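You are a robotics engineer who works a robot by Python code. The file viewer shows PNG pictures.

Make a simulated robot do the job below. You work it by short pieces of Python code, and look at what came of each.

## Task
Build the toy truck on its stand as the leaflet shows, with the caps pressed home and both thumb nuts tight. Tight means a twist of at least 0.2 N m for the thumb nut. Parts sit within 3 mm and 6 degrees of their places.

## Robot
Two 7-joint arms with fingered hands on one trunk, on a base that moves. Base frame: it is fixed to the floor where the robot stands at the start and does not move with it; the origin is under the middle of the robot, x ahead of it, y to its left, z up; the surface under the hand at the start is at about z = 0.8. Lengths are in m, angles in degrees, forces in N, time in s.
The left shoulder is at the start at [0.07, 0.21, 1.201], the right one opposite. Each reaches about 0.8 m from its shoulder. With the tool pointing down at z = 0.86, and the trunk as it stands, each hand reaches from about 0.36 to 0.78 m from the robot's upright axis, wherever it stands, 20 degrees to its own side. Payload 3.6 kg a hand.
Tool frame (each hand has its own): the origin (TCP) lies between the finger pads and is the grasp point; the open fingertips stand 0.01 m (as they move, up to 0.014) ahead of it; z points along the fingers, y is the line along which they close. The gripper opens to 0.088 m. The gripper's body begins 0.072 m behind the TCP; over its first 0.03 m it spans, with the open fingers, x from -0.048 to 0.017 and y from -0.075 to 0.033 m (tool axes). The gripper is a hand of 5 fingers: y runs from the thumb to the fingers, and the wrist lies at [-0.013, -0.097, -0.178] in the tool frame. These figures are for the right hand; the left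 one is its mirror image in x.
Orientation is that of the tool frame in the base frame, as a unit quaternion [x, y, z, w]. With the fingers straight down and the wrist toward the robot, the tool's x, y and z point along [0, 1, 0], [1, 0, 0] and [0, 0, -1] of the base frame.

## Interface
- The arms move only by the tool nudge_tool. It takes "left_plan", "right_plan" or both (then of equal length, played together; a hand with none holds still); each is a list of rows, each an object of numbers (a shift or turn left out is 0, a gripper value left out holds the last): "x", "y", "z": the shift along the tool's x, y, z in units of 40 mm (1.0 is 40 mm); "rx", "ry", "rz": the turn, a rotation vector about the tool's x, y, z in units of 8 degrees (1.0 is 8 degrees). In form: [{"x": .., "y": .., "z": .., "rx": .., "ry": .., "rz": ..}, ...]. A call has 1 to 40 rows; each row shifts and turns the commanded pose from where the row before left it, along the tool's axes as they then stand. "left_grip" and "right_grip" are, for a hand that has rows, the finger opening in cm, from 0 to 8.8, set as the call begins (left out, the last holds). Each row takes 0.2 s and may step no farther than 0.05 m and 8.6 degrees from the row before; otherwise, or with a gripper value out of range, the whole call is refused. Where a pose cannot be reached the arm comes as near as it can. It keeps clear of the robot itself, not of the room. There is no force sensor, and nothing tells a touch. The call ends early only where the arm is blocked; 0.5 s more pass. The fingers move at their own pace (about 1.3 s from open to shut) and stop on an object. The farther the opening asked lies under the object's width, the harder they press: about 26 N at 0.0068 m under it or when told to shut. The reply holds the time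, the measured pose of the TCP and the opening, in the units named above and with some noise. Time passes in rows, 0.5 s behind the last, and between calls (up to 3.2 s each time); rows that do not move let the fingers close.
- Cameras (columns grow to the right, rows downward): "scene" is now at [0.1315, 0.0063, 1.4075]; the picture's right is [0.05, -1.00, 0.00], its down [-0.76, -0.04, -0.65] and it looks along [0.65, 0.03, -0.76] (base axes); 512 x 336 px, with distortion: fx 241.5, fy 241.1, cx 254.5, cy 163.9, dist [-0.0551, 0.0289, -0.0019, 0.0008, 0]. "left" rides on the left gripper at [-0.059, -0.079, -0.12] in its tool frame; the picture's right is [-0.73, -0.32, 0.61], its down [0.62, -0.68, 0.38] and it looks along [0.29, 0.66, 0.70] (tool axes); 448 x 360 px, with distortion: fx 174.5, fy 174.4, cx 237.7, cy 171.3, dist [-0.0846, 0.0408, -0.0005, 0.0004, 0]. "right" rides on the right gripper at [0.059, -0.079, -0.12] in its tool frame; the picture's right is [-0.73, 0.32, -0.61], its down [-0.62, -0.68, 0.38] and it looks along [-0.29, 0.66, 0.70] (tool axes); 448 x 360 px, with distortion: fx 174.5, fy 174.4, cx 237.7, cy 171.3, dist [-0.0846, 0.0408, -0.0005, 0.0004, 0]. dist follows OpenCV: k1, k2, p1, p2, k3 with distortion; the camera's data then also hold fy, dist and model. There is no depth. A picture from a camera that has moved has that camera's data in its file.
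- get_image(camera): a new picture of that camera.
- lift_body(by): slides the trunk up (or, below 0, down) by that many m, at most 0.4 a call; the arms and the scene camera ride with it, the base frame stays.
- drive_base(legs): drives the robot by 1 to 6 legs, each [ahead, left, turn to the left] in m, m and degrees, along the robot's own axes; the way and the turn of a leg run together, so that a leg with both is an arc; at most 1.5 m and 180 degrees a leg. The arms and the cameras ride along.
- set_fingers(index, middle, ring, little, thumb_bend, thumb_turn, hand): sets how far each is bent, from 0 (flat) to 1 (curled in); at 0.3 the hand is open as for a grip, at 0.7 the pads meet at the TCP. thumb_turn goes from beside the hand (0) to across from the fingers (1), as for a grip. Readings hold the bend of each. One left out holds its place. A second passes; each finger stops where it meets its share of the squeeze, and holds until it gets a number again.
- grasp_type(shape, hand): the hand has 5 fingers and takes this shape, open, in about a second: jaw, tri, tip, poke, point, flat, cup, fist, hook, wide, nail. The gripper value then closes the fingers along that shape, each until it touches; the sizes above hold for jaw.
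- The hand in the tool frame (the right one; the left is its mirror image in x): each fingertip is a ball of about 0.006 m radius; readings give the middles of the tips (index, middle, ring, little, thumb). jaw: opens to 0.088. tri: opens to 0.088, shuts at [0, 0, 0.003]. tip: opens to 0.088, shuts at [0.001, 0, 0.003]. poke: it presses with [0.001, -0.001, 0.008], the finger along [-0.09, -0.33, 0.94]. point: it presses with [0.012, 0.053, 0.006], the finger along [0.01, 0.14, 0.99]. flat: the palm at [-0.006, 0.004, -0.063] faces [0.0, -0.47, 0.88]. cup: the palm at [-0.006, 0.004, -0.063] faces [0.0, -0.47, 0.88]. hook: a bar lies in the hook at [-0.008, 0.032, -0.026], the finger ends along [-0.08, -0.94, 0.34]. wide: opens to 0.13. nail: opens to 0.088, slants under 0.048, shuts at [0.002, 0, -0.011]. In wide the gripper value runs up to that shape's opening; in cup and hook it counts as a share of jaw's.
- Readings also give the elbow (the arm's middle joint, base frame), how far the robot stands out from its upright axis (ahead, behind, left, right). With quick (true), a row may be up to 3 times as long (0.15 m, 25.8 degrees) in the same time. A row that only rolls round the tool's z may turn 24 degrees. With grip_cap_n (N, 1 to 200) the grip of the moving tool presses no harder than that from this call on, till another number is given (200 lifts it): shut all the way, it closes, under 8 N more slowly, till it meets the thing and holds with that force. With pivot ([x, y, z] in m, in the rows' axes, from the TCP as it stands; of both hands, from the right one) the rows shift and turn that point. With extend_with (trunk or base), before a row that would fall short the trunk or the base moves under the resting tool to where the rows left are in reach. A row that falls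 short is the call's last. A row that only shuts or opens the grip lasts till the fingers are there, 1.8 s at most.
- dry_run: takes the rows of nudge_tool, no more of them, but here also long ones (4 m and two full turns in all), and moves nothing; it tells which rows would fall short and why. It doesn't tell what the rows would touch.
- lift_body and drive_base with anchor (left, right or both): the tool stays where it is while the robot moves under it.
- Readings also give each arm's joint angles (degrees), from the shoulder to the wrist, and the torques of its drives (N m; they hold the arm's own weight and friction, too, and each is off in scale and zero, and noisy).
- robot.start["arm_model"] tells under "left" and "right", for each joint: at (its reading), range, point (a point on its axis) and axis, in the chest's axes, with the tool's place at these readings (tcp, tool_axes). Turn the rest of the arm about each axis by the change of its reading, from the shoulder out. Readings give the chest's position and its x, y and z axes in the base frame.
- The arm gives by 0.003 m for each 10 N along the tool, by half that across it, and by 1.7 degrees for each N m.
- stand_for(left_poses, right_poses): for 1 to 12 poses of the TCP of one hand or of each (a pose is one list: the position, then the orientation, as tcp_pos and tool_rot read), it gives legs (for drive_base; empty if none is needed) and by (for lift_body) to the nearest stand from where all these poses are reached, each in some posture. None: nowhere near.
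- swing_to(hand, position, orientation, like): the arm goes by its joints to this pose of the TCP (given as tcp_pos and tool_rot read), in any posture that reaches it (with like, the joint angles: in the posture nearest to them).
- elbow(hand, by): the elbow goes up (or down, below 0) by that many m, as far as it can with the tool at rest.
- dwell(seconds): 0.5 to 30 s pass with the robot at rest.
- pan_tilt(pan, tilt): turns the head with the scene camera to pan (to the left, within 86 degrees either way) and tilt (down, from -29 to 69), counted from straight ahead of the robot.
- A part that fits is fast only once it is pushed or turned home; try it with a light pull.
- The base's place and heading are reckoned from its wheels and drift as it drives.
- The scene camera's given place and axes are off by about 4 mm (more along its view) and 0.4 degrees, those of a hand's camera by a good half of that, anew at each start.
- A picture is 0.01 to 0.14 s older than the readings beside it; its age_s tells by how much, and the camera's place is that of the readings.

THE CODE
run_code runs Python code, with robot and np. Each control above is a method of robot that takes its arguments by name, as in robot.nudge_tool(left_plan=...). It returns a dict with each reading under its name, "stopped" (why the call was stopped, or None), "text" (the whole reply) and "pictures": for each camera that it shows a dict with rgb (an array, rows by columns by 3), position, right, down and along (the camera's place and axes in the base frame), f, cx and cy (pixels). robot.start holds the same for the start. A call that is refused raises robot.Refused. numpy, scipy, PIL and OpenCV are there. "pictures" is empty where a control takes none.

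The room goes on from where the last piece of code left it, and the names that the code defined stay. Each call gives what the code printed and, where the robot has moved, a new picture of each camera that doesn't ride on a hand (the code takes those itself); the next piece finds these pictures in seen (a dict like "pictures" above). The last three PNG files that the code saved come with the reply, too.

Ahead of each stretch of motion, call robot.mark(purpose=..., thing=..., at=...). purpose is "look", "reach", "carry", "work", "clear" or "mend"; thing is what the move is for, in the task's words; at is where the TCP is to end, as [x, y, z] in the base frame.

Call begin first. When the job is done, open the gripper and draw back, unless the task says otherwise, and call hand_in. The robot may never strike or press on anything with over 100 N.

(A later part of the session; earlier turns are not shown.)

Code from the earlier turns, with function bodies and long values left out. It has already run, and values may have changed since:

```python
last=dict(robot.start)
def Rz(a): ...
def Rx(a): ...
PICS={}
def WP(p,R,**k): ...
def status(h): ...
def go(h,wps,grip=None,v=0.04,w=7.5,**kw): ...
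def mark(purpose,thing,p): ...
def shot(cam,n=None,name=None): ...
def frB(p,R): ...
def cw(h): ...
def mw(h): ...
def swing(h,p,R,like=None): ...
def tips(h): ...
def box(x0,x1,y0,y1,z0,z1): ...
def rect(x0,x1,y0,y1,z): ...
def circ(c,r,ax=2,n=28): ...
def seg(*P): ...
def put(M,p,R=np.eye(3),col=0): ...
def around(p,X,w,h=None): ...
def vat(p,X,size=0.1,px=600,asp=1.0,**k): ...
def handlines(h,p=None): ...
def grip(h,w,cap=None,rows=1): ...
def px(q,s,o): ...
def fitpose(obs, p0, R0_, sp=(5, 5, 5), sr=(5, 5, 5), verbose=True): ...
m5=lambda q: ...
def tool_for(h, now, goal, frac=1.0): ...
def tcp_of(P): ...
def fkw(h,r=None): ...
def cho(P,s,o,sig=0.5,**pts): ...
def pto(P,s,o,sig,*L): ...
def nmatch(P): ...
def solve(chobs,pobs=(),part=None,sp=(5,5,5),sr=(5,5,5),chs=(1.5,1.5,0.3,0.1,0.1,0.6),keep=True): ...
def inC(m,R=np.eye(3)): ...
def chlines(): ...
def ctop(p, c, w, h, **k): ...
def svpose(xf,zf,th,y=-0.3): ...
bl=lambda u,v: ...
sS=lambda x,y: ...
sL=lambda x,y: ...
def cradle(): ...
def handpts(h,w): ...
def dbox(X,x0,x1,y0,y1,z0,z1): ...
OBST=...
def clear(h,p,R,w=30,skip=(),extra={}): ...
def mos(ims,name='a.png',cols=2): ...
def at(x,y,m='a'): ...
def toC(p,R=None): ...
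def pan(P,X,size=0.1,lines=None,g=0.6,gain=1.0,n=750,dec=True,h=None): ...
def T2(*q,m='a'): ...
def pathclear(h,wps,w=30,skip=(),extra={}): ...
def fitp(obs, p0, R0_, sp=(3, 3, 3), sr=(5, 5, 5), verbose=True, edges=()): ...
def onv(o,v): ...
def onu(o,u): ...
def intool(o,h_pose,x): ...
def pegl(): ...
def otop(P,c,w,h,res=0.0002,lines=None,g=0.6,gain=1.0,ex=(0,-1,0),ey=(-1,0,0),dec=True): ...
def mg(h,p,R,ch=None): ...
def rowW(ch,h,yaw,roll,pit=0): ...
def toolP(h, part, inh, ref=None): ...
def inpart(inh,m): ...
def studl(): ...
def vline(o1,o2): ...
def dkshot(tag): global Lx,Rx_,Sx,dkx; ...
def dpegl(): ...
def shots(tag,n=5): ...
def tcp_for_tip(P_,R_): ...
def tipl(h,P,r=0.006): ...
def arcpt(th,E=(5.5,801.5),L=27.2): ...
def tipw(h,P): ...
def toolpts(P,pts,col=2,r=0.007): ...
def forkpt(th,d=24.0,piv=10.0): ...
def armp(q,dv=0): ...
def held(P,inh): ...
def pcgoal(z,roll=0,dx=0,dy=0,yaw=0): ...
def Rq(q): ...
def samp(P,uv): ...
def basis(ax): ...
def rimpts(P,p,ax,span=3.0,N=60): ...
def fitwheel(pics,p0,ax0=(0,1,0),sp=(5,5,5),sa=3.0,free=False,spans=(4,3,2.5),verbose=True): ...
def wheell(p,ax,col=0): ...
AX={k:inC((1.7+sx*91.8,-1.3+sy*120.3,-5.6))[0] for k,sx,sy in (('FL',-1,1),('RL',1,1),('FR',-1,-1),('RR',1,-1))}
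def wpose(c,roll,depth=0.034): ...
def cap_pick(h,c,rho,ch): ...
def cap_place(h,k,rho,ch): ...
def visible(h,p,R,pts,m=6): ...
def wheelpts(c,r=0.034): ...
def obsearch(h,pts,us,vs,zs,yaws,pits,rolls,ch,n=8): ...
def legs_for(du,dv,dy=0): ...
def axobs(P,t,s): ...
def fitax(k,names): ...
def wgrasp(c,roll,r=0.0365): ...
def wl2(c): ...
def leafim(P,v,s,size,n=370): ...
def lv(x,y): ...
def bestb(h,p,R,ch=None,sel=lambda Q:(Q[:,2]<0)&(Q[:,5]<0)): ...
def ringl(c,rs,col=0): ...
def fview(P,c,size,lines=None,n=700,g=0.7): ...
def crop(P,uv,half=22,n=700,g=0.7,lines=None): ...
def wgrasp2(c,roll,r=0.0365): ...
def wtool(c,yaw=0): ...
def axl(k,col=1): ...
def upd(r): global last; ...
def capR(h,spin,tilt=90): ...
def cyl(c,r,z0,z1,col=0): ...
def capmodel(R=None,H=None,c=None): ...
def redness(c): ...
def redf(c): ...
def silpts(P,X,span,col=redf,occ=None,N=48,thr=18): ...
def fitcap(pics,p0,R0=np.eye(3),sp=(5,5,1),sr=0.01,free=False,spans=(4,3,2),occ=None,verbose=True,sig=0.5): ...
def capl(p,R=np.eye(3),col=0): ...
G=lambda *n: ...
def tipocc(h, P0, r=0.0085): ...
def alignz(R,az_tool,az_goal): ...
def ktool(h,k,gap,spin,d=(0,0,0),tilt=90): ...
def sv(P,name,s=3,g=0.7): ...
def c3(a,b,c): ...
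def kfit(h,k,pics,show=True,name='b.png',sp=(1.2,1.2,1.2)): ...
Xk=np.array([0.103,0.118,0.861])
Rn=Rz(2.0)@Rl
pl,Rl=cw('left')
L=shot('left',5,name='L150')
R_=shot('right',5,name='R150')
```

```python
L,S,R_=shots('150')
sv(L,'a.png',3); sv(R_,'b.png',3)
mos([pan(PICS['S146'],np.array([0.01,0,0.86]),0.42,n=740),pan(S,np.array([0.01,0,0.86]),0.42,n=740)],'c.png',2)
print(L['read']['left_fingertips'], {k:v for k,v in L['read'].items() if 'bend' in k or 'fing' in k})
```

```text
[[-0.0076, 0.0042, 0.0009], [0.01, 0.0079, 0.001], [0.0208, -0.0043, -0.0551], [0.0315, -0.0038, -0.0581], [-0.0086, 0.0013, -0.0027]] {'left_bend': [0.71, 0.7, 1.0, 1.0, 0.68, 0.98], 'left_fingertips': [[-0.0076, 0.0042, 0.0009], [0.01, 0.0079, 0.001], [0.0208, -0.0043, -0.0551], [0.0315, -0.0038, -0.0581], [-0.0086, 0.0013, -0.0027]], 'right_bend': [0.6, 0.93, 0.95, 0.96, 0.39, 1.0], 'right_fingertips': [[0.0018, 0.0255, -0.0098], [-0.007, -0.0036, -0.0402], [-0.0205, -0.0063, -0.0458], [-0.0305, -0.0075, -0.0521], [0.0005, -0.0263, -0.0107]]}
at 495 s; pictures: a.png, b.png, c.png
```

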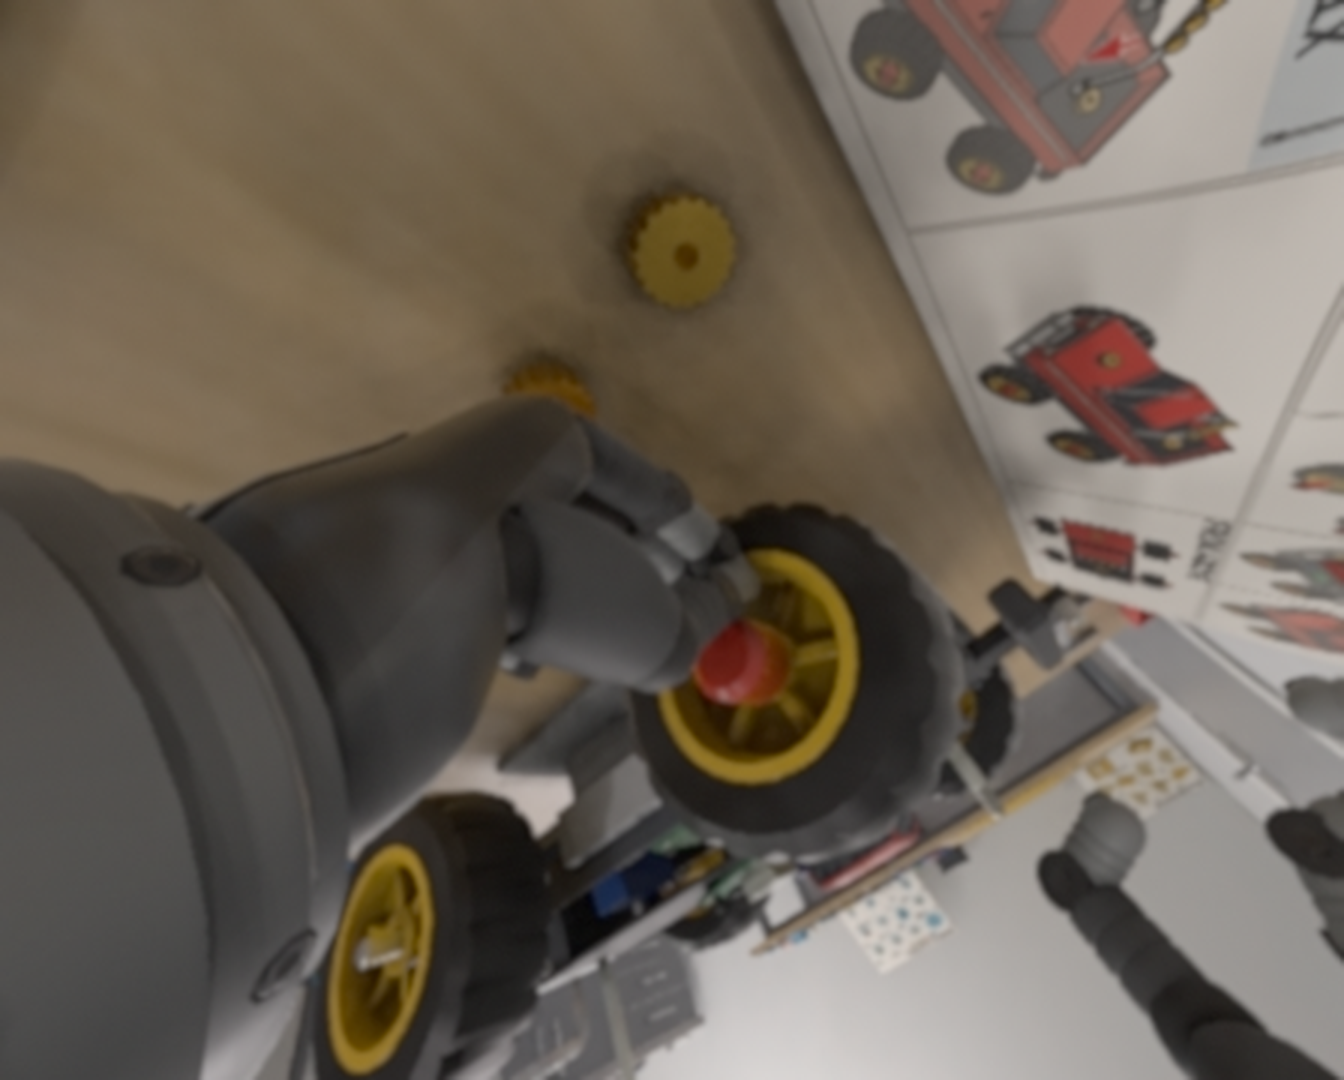

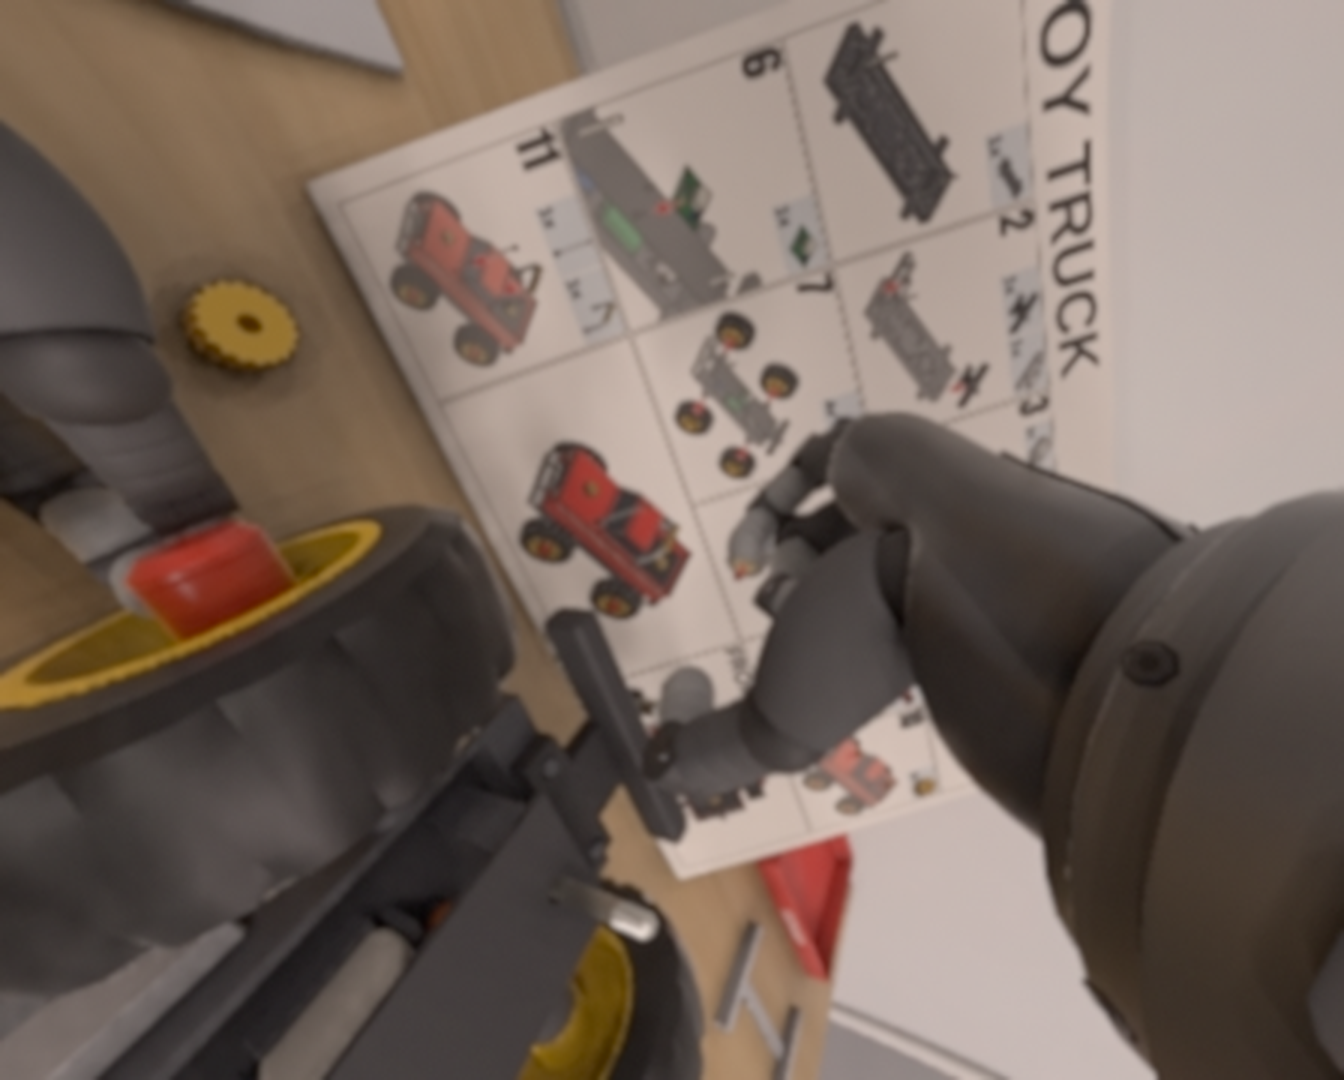

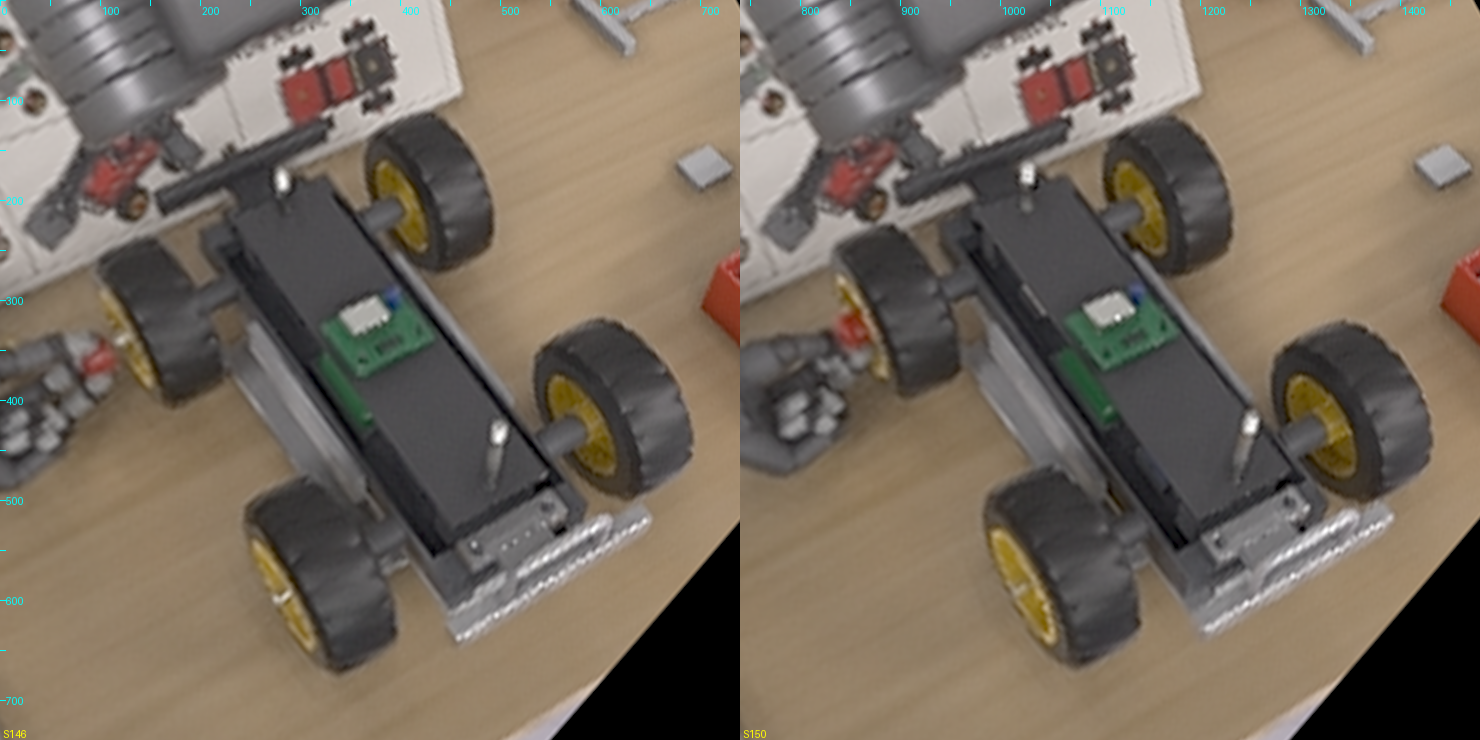

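```python
Rc0=Rx(5.5)@alignz(np.eye(3),np.array([0,0,1.]),np.array([0,1.,0]))
c,a=fitwheel([L,R_],np.array([0.103,0.085,0.871]),ax0=(0,0.995,0.09),sp=(4,4,4),sa=3,spans=(6,4,3,2.5))
p,R=fitcap([L,R_],c+a*0.014,alignz(np.eye(3),np.array([0,0,1.]),a),sp=(3,4,3),sr=1,spans=(6,4,3,2))
print((p-c)@a*1000)
c2,a2=fitwheel([L,S],np.array([-0.081,0.085,0.871]),ax0=a,sp=(4,4,4),sa=1,spans=(6,4,3,2.5))
ln=capl(p,R)+wheell(c,a,1)+wheell(c2,a2,1)
mos([pan(Q,p,0.09,lines=ln,n=740) for Q in (L,R_)]+[pan(Q,c2,0.12,lines=ln,n=740) for Q in (L,S)],'a.png',2)
print(tipw('left',L)*1000)
print(cw('left'),tcp_of(L))
```

```text
wheel [102.6  88.4 871.4] ax [0.009 0.998 0.069] sd [0.1 0.1 0.2 0.2 0.2] n [42, 36] rms 0.27 
cap [102.5 103.1 873.8] ax [0.005 0.997 0.078] sd [0.1 0.1 0.2 0.7 0.6] n [32, 41] rms 0.98 
14.849700430188236
wheel [-82.7  88.5 871.1] ax [0.017 0.996 0.088] sd [0.5 0.2 0.3 0.3 0.4] n [54, 52] rms 0.31 
[[112.604  110.6094 853.8519]
 [113.3303 114.2589 856.7715]]
(array([0.1038, 0.1062, 0.86  ]), array([[-0.9973,  0.0701,  0.0219],
       [-0.0226, -0.0096, -0.9997],
       [-0.0698, -0.9975,  0.0111]])) (array([0.1047, 0.1114, 0.8575]), array([[-0.9976,  0.0652,  0.0229],
       [-0.0235, -0.0093, -0.9997],
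       [-0.0649, -0.9978,  0.0108]]))
at 495 s; pictures: a.png
```

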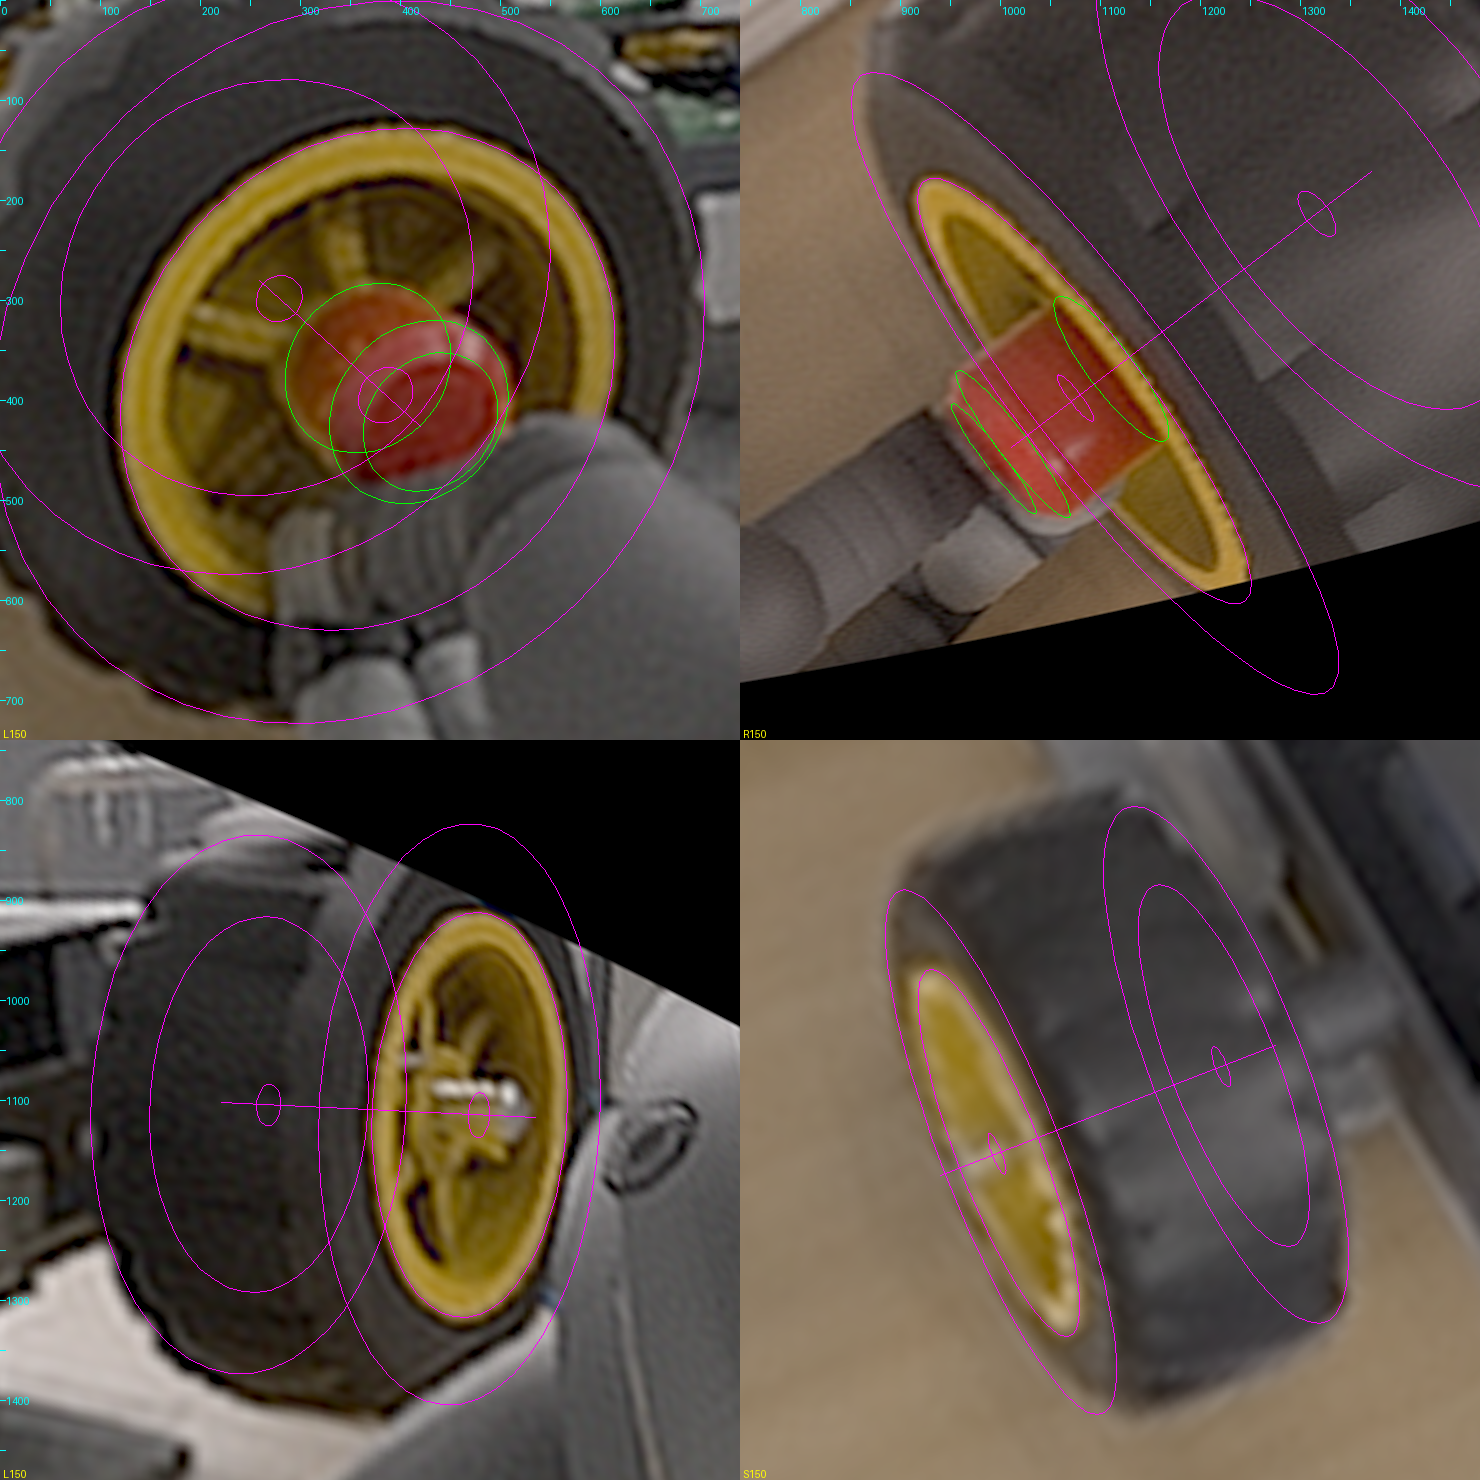

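```python
status('left')
pl,Rl=cw('left')
Rn=Rx(9)@Rl
print(Rn[:,2], clear('left',pl+[0.0052,0.0077,-0.0092],Rn,10,skip=('wRL','axR')), clear('left',np.array([0.104,0.119,0.8606]),Rl,15,skip=('wRL','axR')))
wl=[WP(pl+[0.0052,0.0077,-0.0092],Rn,v=0.001)]
print(go('left',wl,w=2,dry=True)['text'][:40])
```

```text
left tcp [0.1088 0.1118 0.8583] err mm [ 5.   5.6 -1.7] deg [0.1 0.2 0.3] w 0.0089 q [54.7, 7.6, -78.9, 58.1, 109.4, -46.7, 101.8]
[ 0.0219 -0.9891 -0.1454] (2, 'nuts', 7) (2, 'nuts', 7)
14 rows: every row is in reach
every row is in reach
left fingertips at
at 495 s; pictures: scene
```

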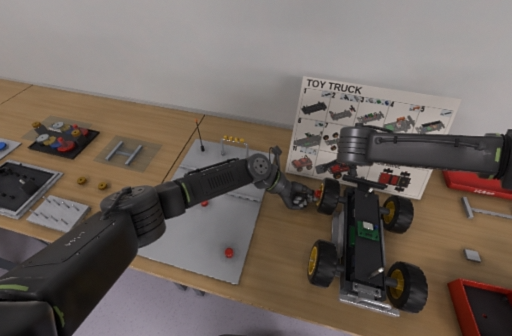

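```python
mark('mend','truck',wl[-1]['p'])
go('left',wl,w=2)
L,S,R_=shots('151')
c,a=fitwheel([L,R_],np.array([0.103,0.088,0.862]),ax0=(0,1,0.0),sp=(4,4,4),sa=3,spans=(6,4,3,2.5))
p,R=fitcap([L,R_],c+a*0.015,alignz(np.eye(3),np.array([0,0,1.]),a),sp=(3,4,3),sr=1,spans=(6,4,3,2))
print((p-c)@a*1000)
c2,a2=fitwheel([L,S],np.array([-0.082,0.088,0.862]),ax0=a,sp=(4,4,4),sa=1,spans=(6,4,3,2.5))
ln=capl(p,R)+wheell(c,a,1)+wheell(c2,a2,1)
mos([pan(Q,Xk,0.09,lines=ln,n=740) for Q in (L,R_)]+[pan(PICS['S146'],np.array([0.01,0,0.86]),0.42,n=740),pan(S,np.array([0.01,0,0.86]),0.42,n=740)],'a.png',2)
print(tipw('left',L)*1000)
```

```text
left tcp [0.1096 0.1153 0.8501] err mm [ 0.6  1.3 -0.7] deg [-0.3  0.2 -0.1] w 0.0002 q [59.0, 7.1, -84.4, 59.1, 103.2, -47.3, 110.9]
wheel [102.5  88.7 868.5] ax [0.017 0.998 0.063] sd [0.1 0.1 0.2 0.2 0.3] n [46, 32] rms 0.36 
cap [102.6 103.5 871.2] ax [0.022 0.999 0.025] sd [0.1 0.1 0.2 0.8 0.5] n [38, 45] rms 1.07 
14.988126564541417
wheel [-83.  89. 868.] ax [0.027 0.996 0.08 ] sd [0.6 0.3 0.4 0.4 0.5] n [44, 45] rms 0.46 
[[116.3047 112.6464 849.1071]
 [110.6934 120.1949 843.4262]]
at 498 s; pictures: scene, a.png
```

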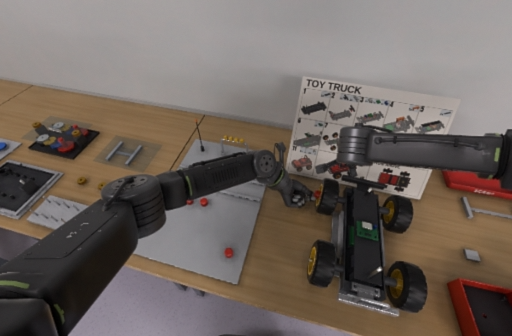

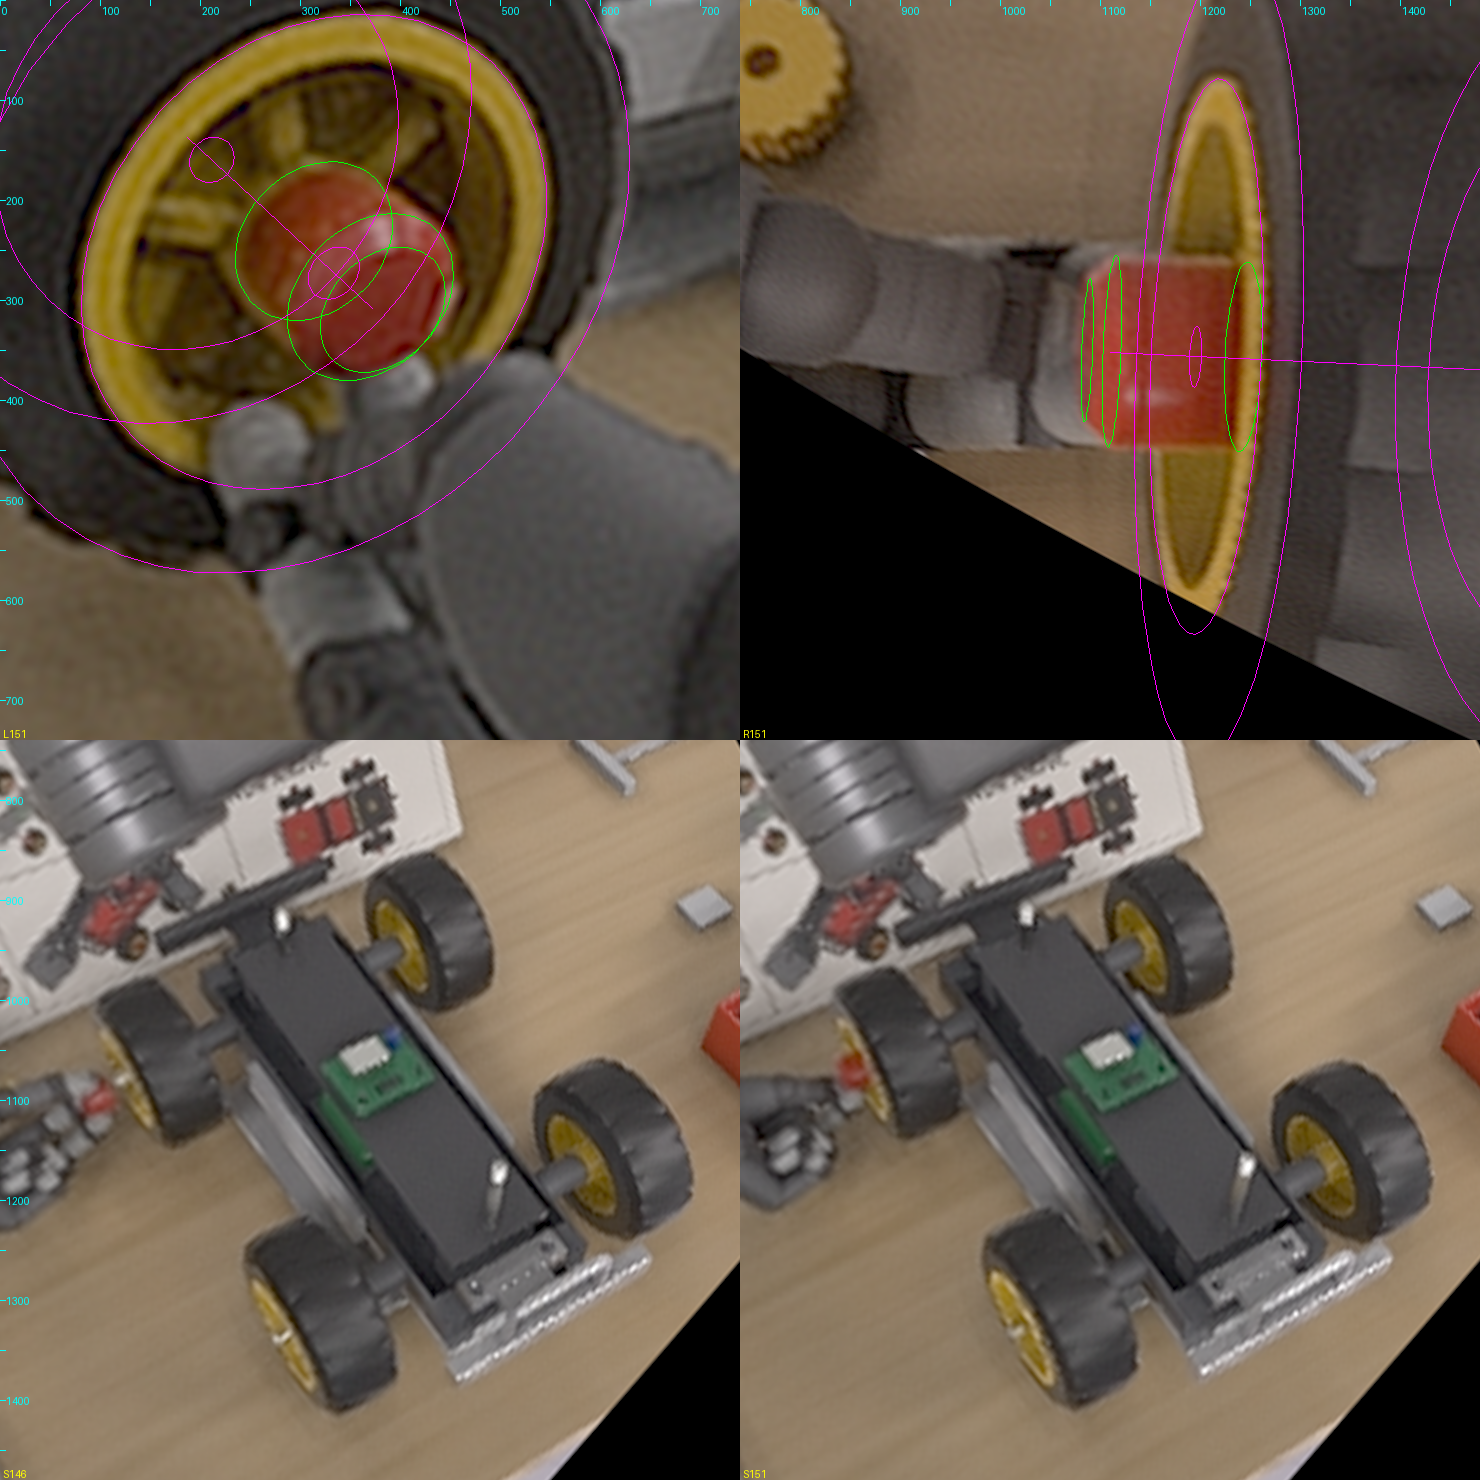

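```python
print(OBST['stand'],OBST['chassis'],OBST['foot'])
Xs=np.array([0.0,0.05,0.855])
mos([pan(PICS[n],Xs,0.16,n=740,g=0.45) for n in ('L146','L151','S146','S151')],'a.png',2)
print([ (k,P['position'].round(2).tolist()) for k,P in PICS.items() if P['cam']!='scene' and k[1:].isdigit() and int(k[1:])<22])
```

```text
(-65, 85, -62, 54, 800, 866) (-126, 144, -50, 41, 840, 870) (-75, 95, -75, 65, 800, 806)
[('L0', [-0.3, 0.13, 1.25]), ('R0', [-0.03, -0.1, 1.29]), ('L1', [-0.2, 0.35, 1.25]), ('R1', [-0.02, 0.06, 1.29]), ('R2', [0.15, 0.04, 1.12]), ('R3', [0.15, -0.08, 1.11]), ('R4', [-0.01, -0.26, 1.08]), ('L4', [-0.15, 0.4, 1.25]), ('L5', [-0.08, 0.57, 1.0]), ('L6', [-0.08, 0.56, 0.93]), ('L7', [-0.08, 0.56, 0.93]), ('L8', [0.09, -0.03, 1.02]), ('R8', [-0.01, -0.26, 1.08]), ('L9', [0.09, -0.03, 1.0]), ('R9', [-0.01, -0.26, 1.08]), ('L10', [0.07, -0.04, 0.99]), ('R10', [-0.01, -0.26, 1.08]), ('L11', [0.1, -0.03, 1.0]), ('R11', [-0.01, -0.26, 1.08]), ('L12', [0.08, -0.04, 0.98]), ('R12', [-0.01, -0.26, 1.08]), ('L13', [-0.05, 0.44, 0.99]), ('R13', [-0.01, -0.25, 1.08]), ('L14', [-0.05, 0.44, 0.94]), ('L15', [-0.07, 0.02, 1.02]), ('R15', [-0.01, -0.26, 1.08]), ('L16', [-0.07, 0.0, 1.01]), ('R16', [-0.01, -0.26, 1.08]), ('L17', [-0.06, -0.0, 1.0]), ('R17', [-0.01, -0.26, 1.08]), ('L18', [-0.05, 0.01, 0.99]), ('R18', [-0.01, -0.26, 1.08]), ('L19', [-0.04, 0.23, 1.07]), ('R19', [-0.01, -0.26, 1.08]), ('R20', [0.02, -0.16, 0.95]), ('L20', [-0.04, 0.23, 1.07]), ('R21', [-0.12, -0.08, 1.01]), ('L21', [-0.04, 0.23, 1.07])]
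at 498 s; pictures: a.png
```

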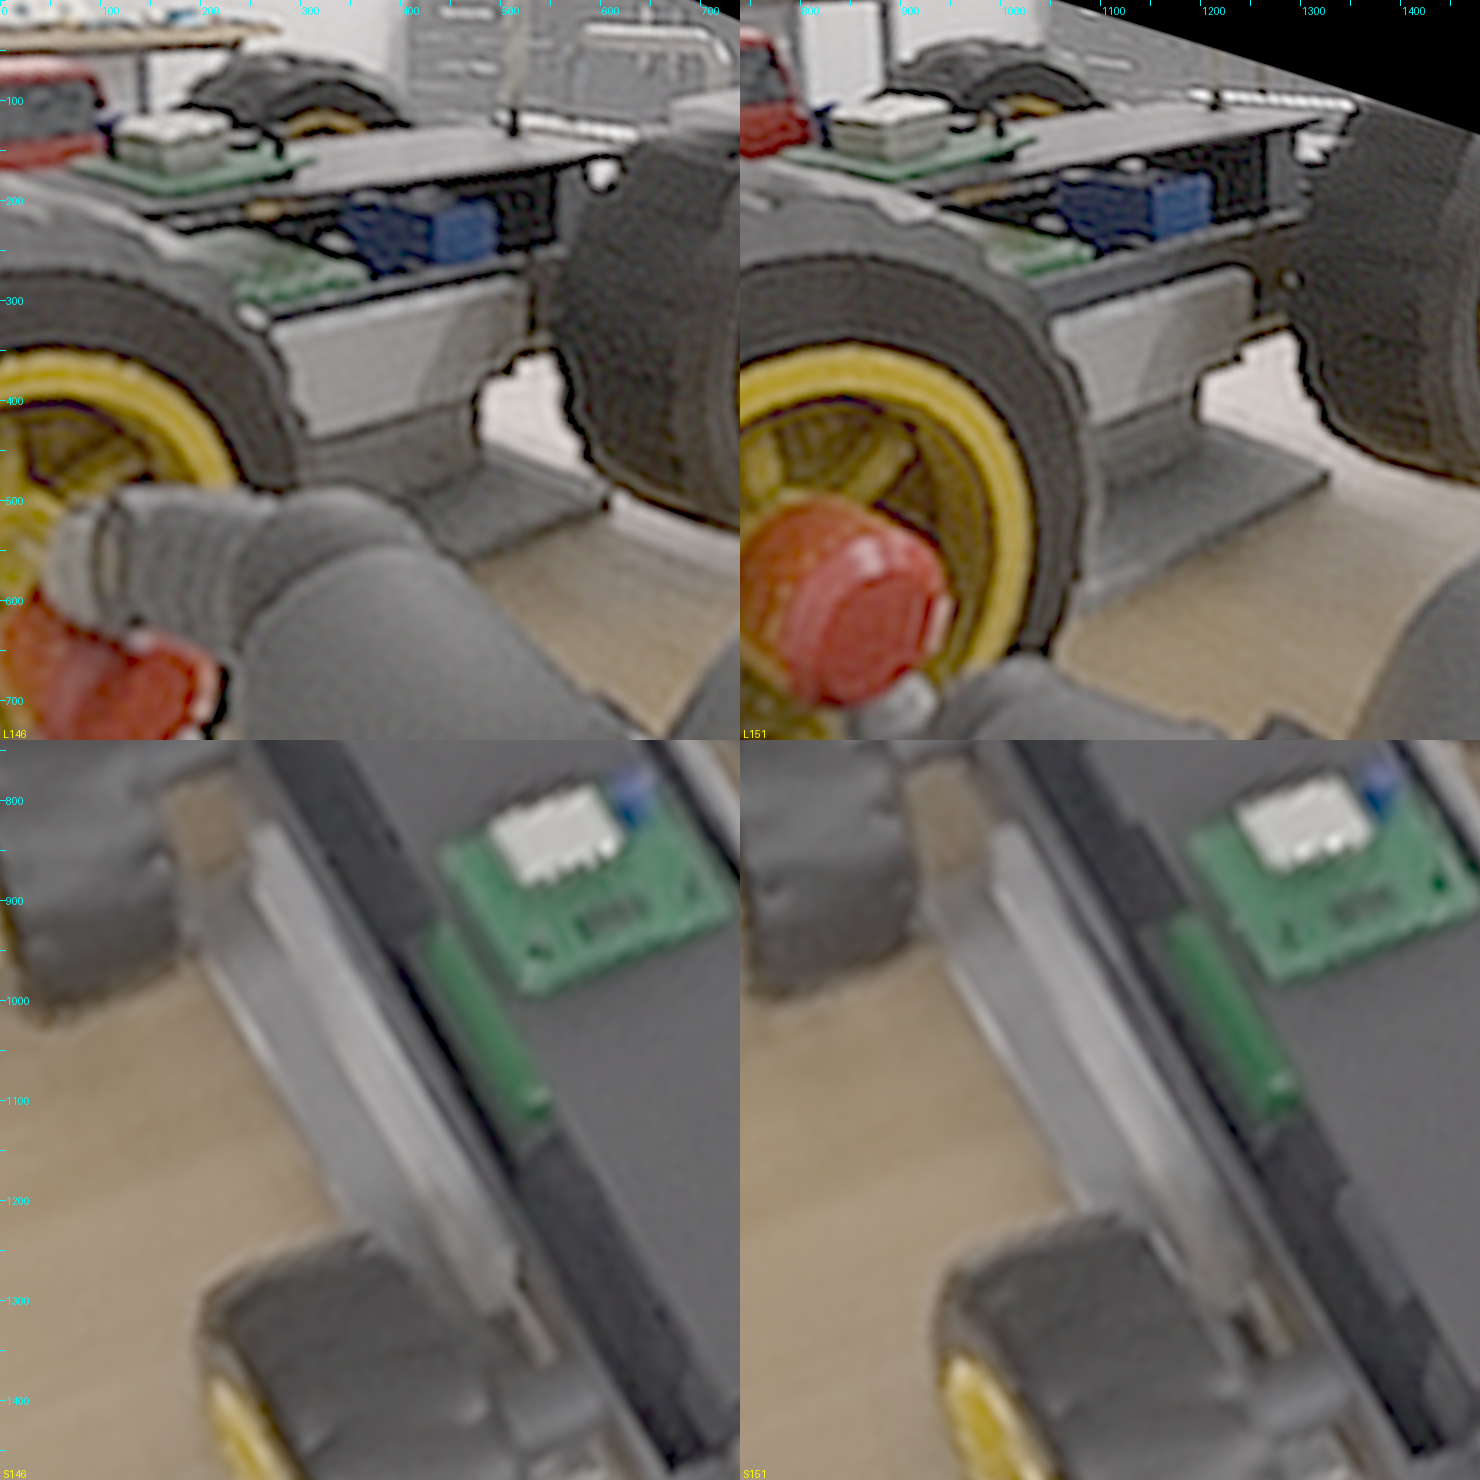

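```python
pt,Rt=tcp_of(L); T_=np.array(L['read']['left_fingertips']); print(L['read']['left_bend']); print((T_*1000).round(1)); print(((T_@Rt.T+pt)*1000).round(1))
for n in ('L144','L149','L150'): print(n,PICS[n]['read']['left_bend'])
```

```text
[0.71, 0.75, 1.0, 1.0, 0.79, 1.0]
[[ -6.9   0.9   3.1]
 [  8.1  -6.2  -3.4]
 [ 20.8  -4.3 -55.1]
 [ 31.5  -3.8 -58.1]
 [ -1.    7.2  -3.7]]
[[116.3 112.6 849.1]
 [100.7 117.9 856. ]
 [ 87.1 169.2 860.5]
 [ 76.4 172.1 859.6]
 [110.7 120.2 843.4]]
L144 [0.64, 0.64, 1.0, 1.0, 0.63, 1.0]
L149 [0.65, 0.64, 1.0, 1.0, 0.62, 1.0]
L150 [0.71, 0.7, 1.0, 1.0, 0.68, 0.98]
at 498 s; pictures: none, as the robot has not moved
```

```python
mark('mend','truck',cw('left')[0])
upd(robot.set_fingers(middle=0.725,hand='left')); print(last['left_bend'],last['left_fingertips'][1])
upd(robot.set_fingers(middle=0.695,hand='left')); print(last['left_bend'],last['left_fingertips'][1])
L,S,R_=shots('152')
def wstate(k,pics,z0=0.861,show=None):
    s=np.sign(AX[k][1])
    c,a=fitwheel(pics,np.array([AX[k][0],AX[k][1]-s*0.027,z0]),ax0=(0,1,0.0),sp=(4,4,4),sa=3,spans=(6,4,3,2.5)); a=a*s
    p,R=fitcap(pics,c+a*0.015+[0,0,0.0007],alignz(np.eye(3),np.array([0,0,1.]),a),sp=(3,4,3),sr=1,spans=(6,4,3,2))
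    print('mouth from wheel centre',round((p-c)@a*1000,1))
    return c,a,p,R
c,a,p,R=wstate('RL',[L,R_])
c2,a2=fitwheel([L,S],np.array([-0.082,0.088,0.862]),ax0=a,sp=(4,4,4),sa=1,spans=(6,4,3,2.5))
ln=capl(p,R)+wheell(c,a,1)+wheell(c2,a2,1)
mos([pan(Q,Xk,0.09,lines=ln,n=740) for Q in (L,R_)]+[pan(PICS['S146'],np.array([0.01,0,0.86]),0.42,n=740),pan(S,np.array([0.01,0,0.86]),0.42,n=740)],'a.png',2)
```

```text
[0.72, 0.72, 1.0, 1.0, 0.83, 1.0] [0.0091, 0.0031, 0.0006]
[0.72, 0.71, 1.0, 1.0, 0.84, 1.0] [0.0093, 0.0041, 0.0016]
wheel [103.1  88.6 860.2] ax [0.02  1.    0.014] sd [0.2 0.2 0.2 0.3 0.4] n [47, 30] rms 0.32 
cap [103.5 103.7 862.7] ax [ 0.036  0.993 -0.112] sd [0.1 0.2 0.3 2.2 0.7] n [39, 44] rms 1.77 
mouth from wheel centre 15.2
wheel [-83.5  89.3 859.4] ax [0.033 0.999 0.022] sd [0.7 0.3 0.3 0.3 0.4] n [60, 39] rms 0.39
at 500 s; pictures: scene, a.png
```

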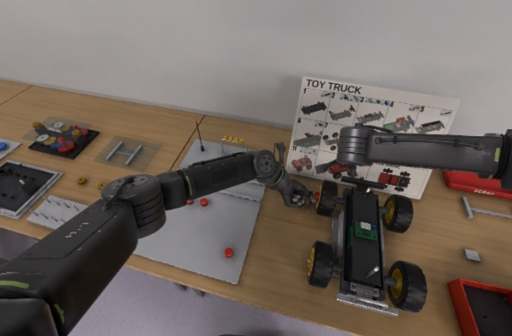

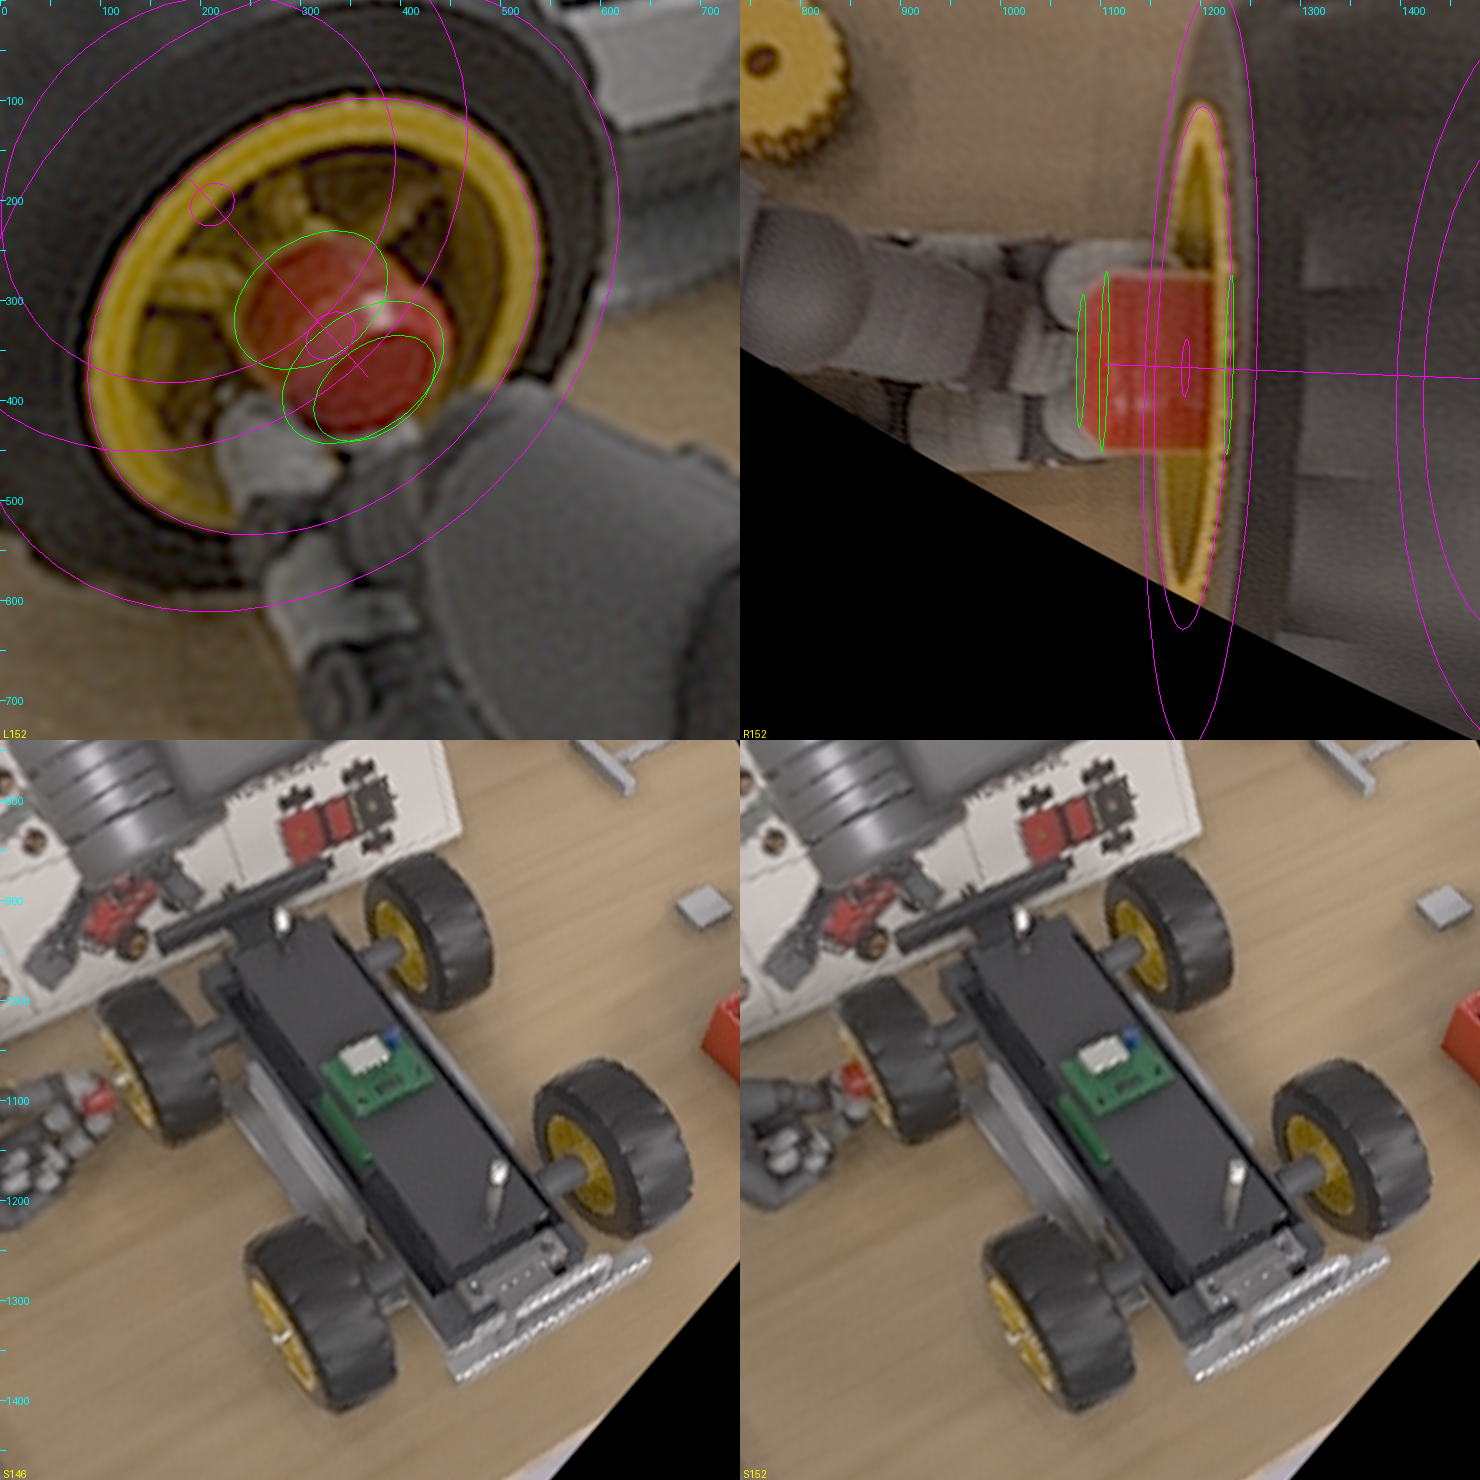

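```python
pl,Rl=cw('left')
def pokeR(h,spin=86):
    s=1 if h=='left' else -1
    return alignz(capR(h,spin),np.array([0.09*s,-0.33,0.94])/np.linalg.norm([0.09,0.33,0.94]),np.array([0,-s,0.]))
Rp=pokeR('left'); print(Rp)
PK={'left':np.array([-0.001,-0.001,0.008]),'right':np.array([0.001,-0.001,0.008])}
capend=np.array([0.1033,0.1215,0.8612])
pp=capend+[0,0.014,0]-Rp@PK['left']; print(pp, clear('left',pp,Rp,10,skip=('wRL','axR')))
wl=[WP(pl+[0,0.018,0.0005],Rl,v=0.006),WP(pp,Rp,v=0.008)]
print(pathclear('left',wl,10,skip=('wRL','axR')))
mark('clear','cap',pp)
go('left',wl,w=4)
upd(robot.grasp_type(shape='poke',hand='left')); print(last['left_bend'],last['left_fingertips'])
L,S,R_=shots('153')
c,a,p,R=wstate('RL',[L,R_])
ln=capl(p,R)+wheell(c,a,1)
mos([pan(Q,Xk,0.09,lines=ln,n=740) for Q in (L,R_)],'a.png',2)
pt,Rt=tcp_of(L); print(((np.array(L['read']['left_fingertips'])@Rt.T+pt)*1000).round(1), (p+R[:,2]*0.0179)*1000)
```

```text
[[-0.9923  0.0506  0.1128]
 [-0.09    0.3299 -0.9397]
 [-0.0847 -0.9427 -0.3228]]
[0.1015 0.1433 0.8628] (21, 'nuts', 5)
[(2, 'nuts', 7), (2, 'nuts', 7), (5, 'nuts', 5), (10, 'nuts', 5), (17, 'nuts', 5), (21, 'nuts', 5)]
left tcp [0.1016 0.1453 0.8641] err mm [0.1 2.  1.3] deg [-0.3  0.1 -0.1] w 0.0043 q [67.7, 13.6, -94.2, 74.0, 91.5, -45.2, 135.4]
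[0.67, 0.89, 0.92, 0.91, 1.0, 0.92] [[-0.0019, 0.0048, 0.0043], [0.0082, -0.0034, -0.0348], [0.021, -0.0051, -0.0422], [0.033, -0.007, -0.0451], [-0.0095, 0.0011, -0.03]]
wheel [103.   89.2 860.7] ax [0.008 1.    0.003] sd [0.2 0.2 0.2 0.3 0.4] n [56, 29] rms 0.73 
cap [102.9 104.6 862.5] ax [ 0.024  0.995 -0.097] sd [0.1 0.2 0.3 2.2 0.9] n [44, 45] rms 1.56 
mouth from wheel centre 15.4
[[104.7 143.8 857.6]
 [ 90.  177.  877.2]
 [ 76.4 182.2 880.2]
 [ 64.1 183.2 881.9]
 [108.3 175.5 872.8]] [103.3037 122.41   860.7337]
at 504 s; pictures: scene, a.png
```

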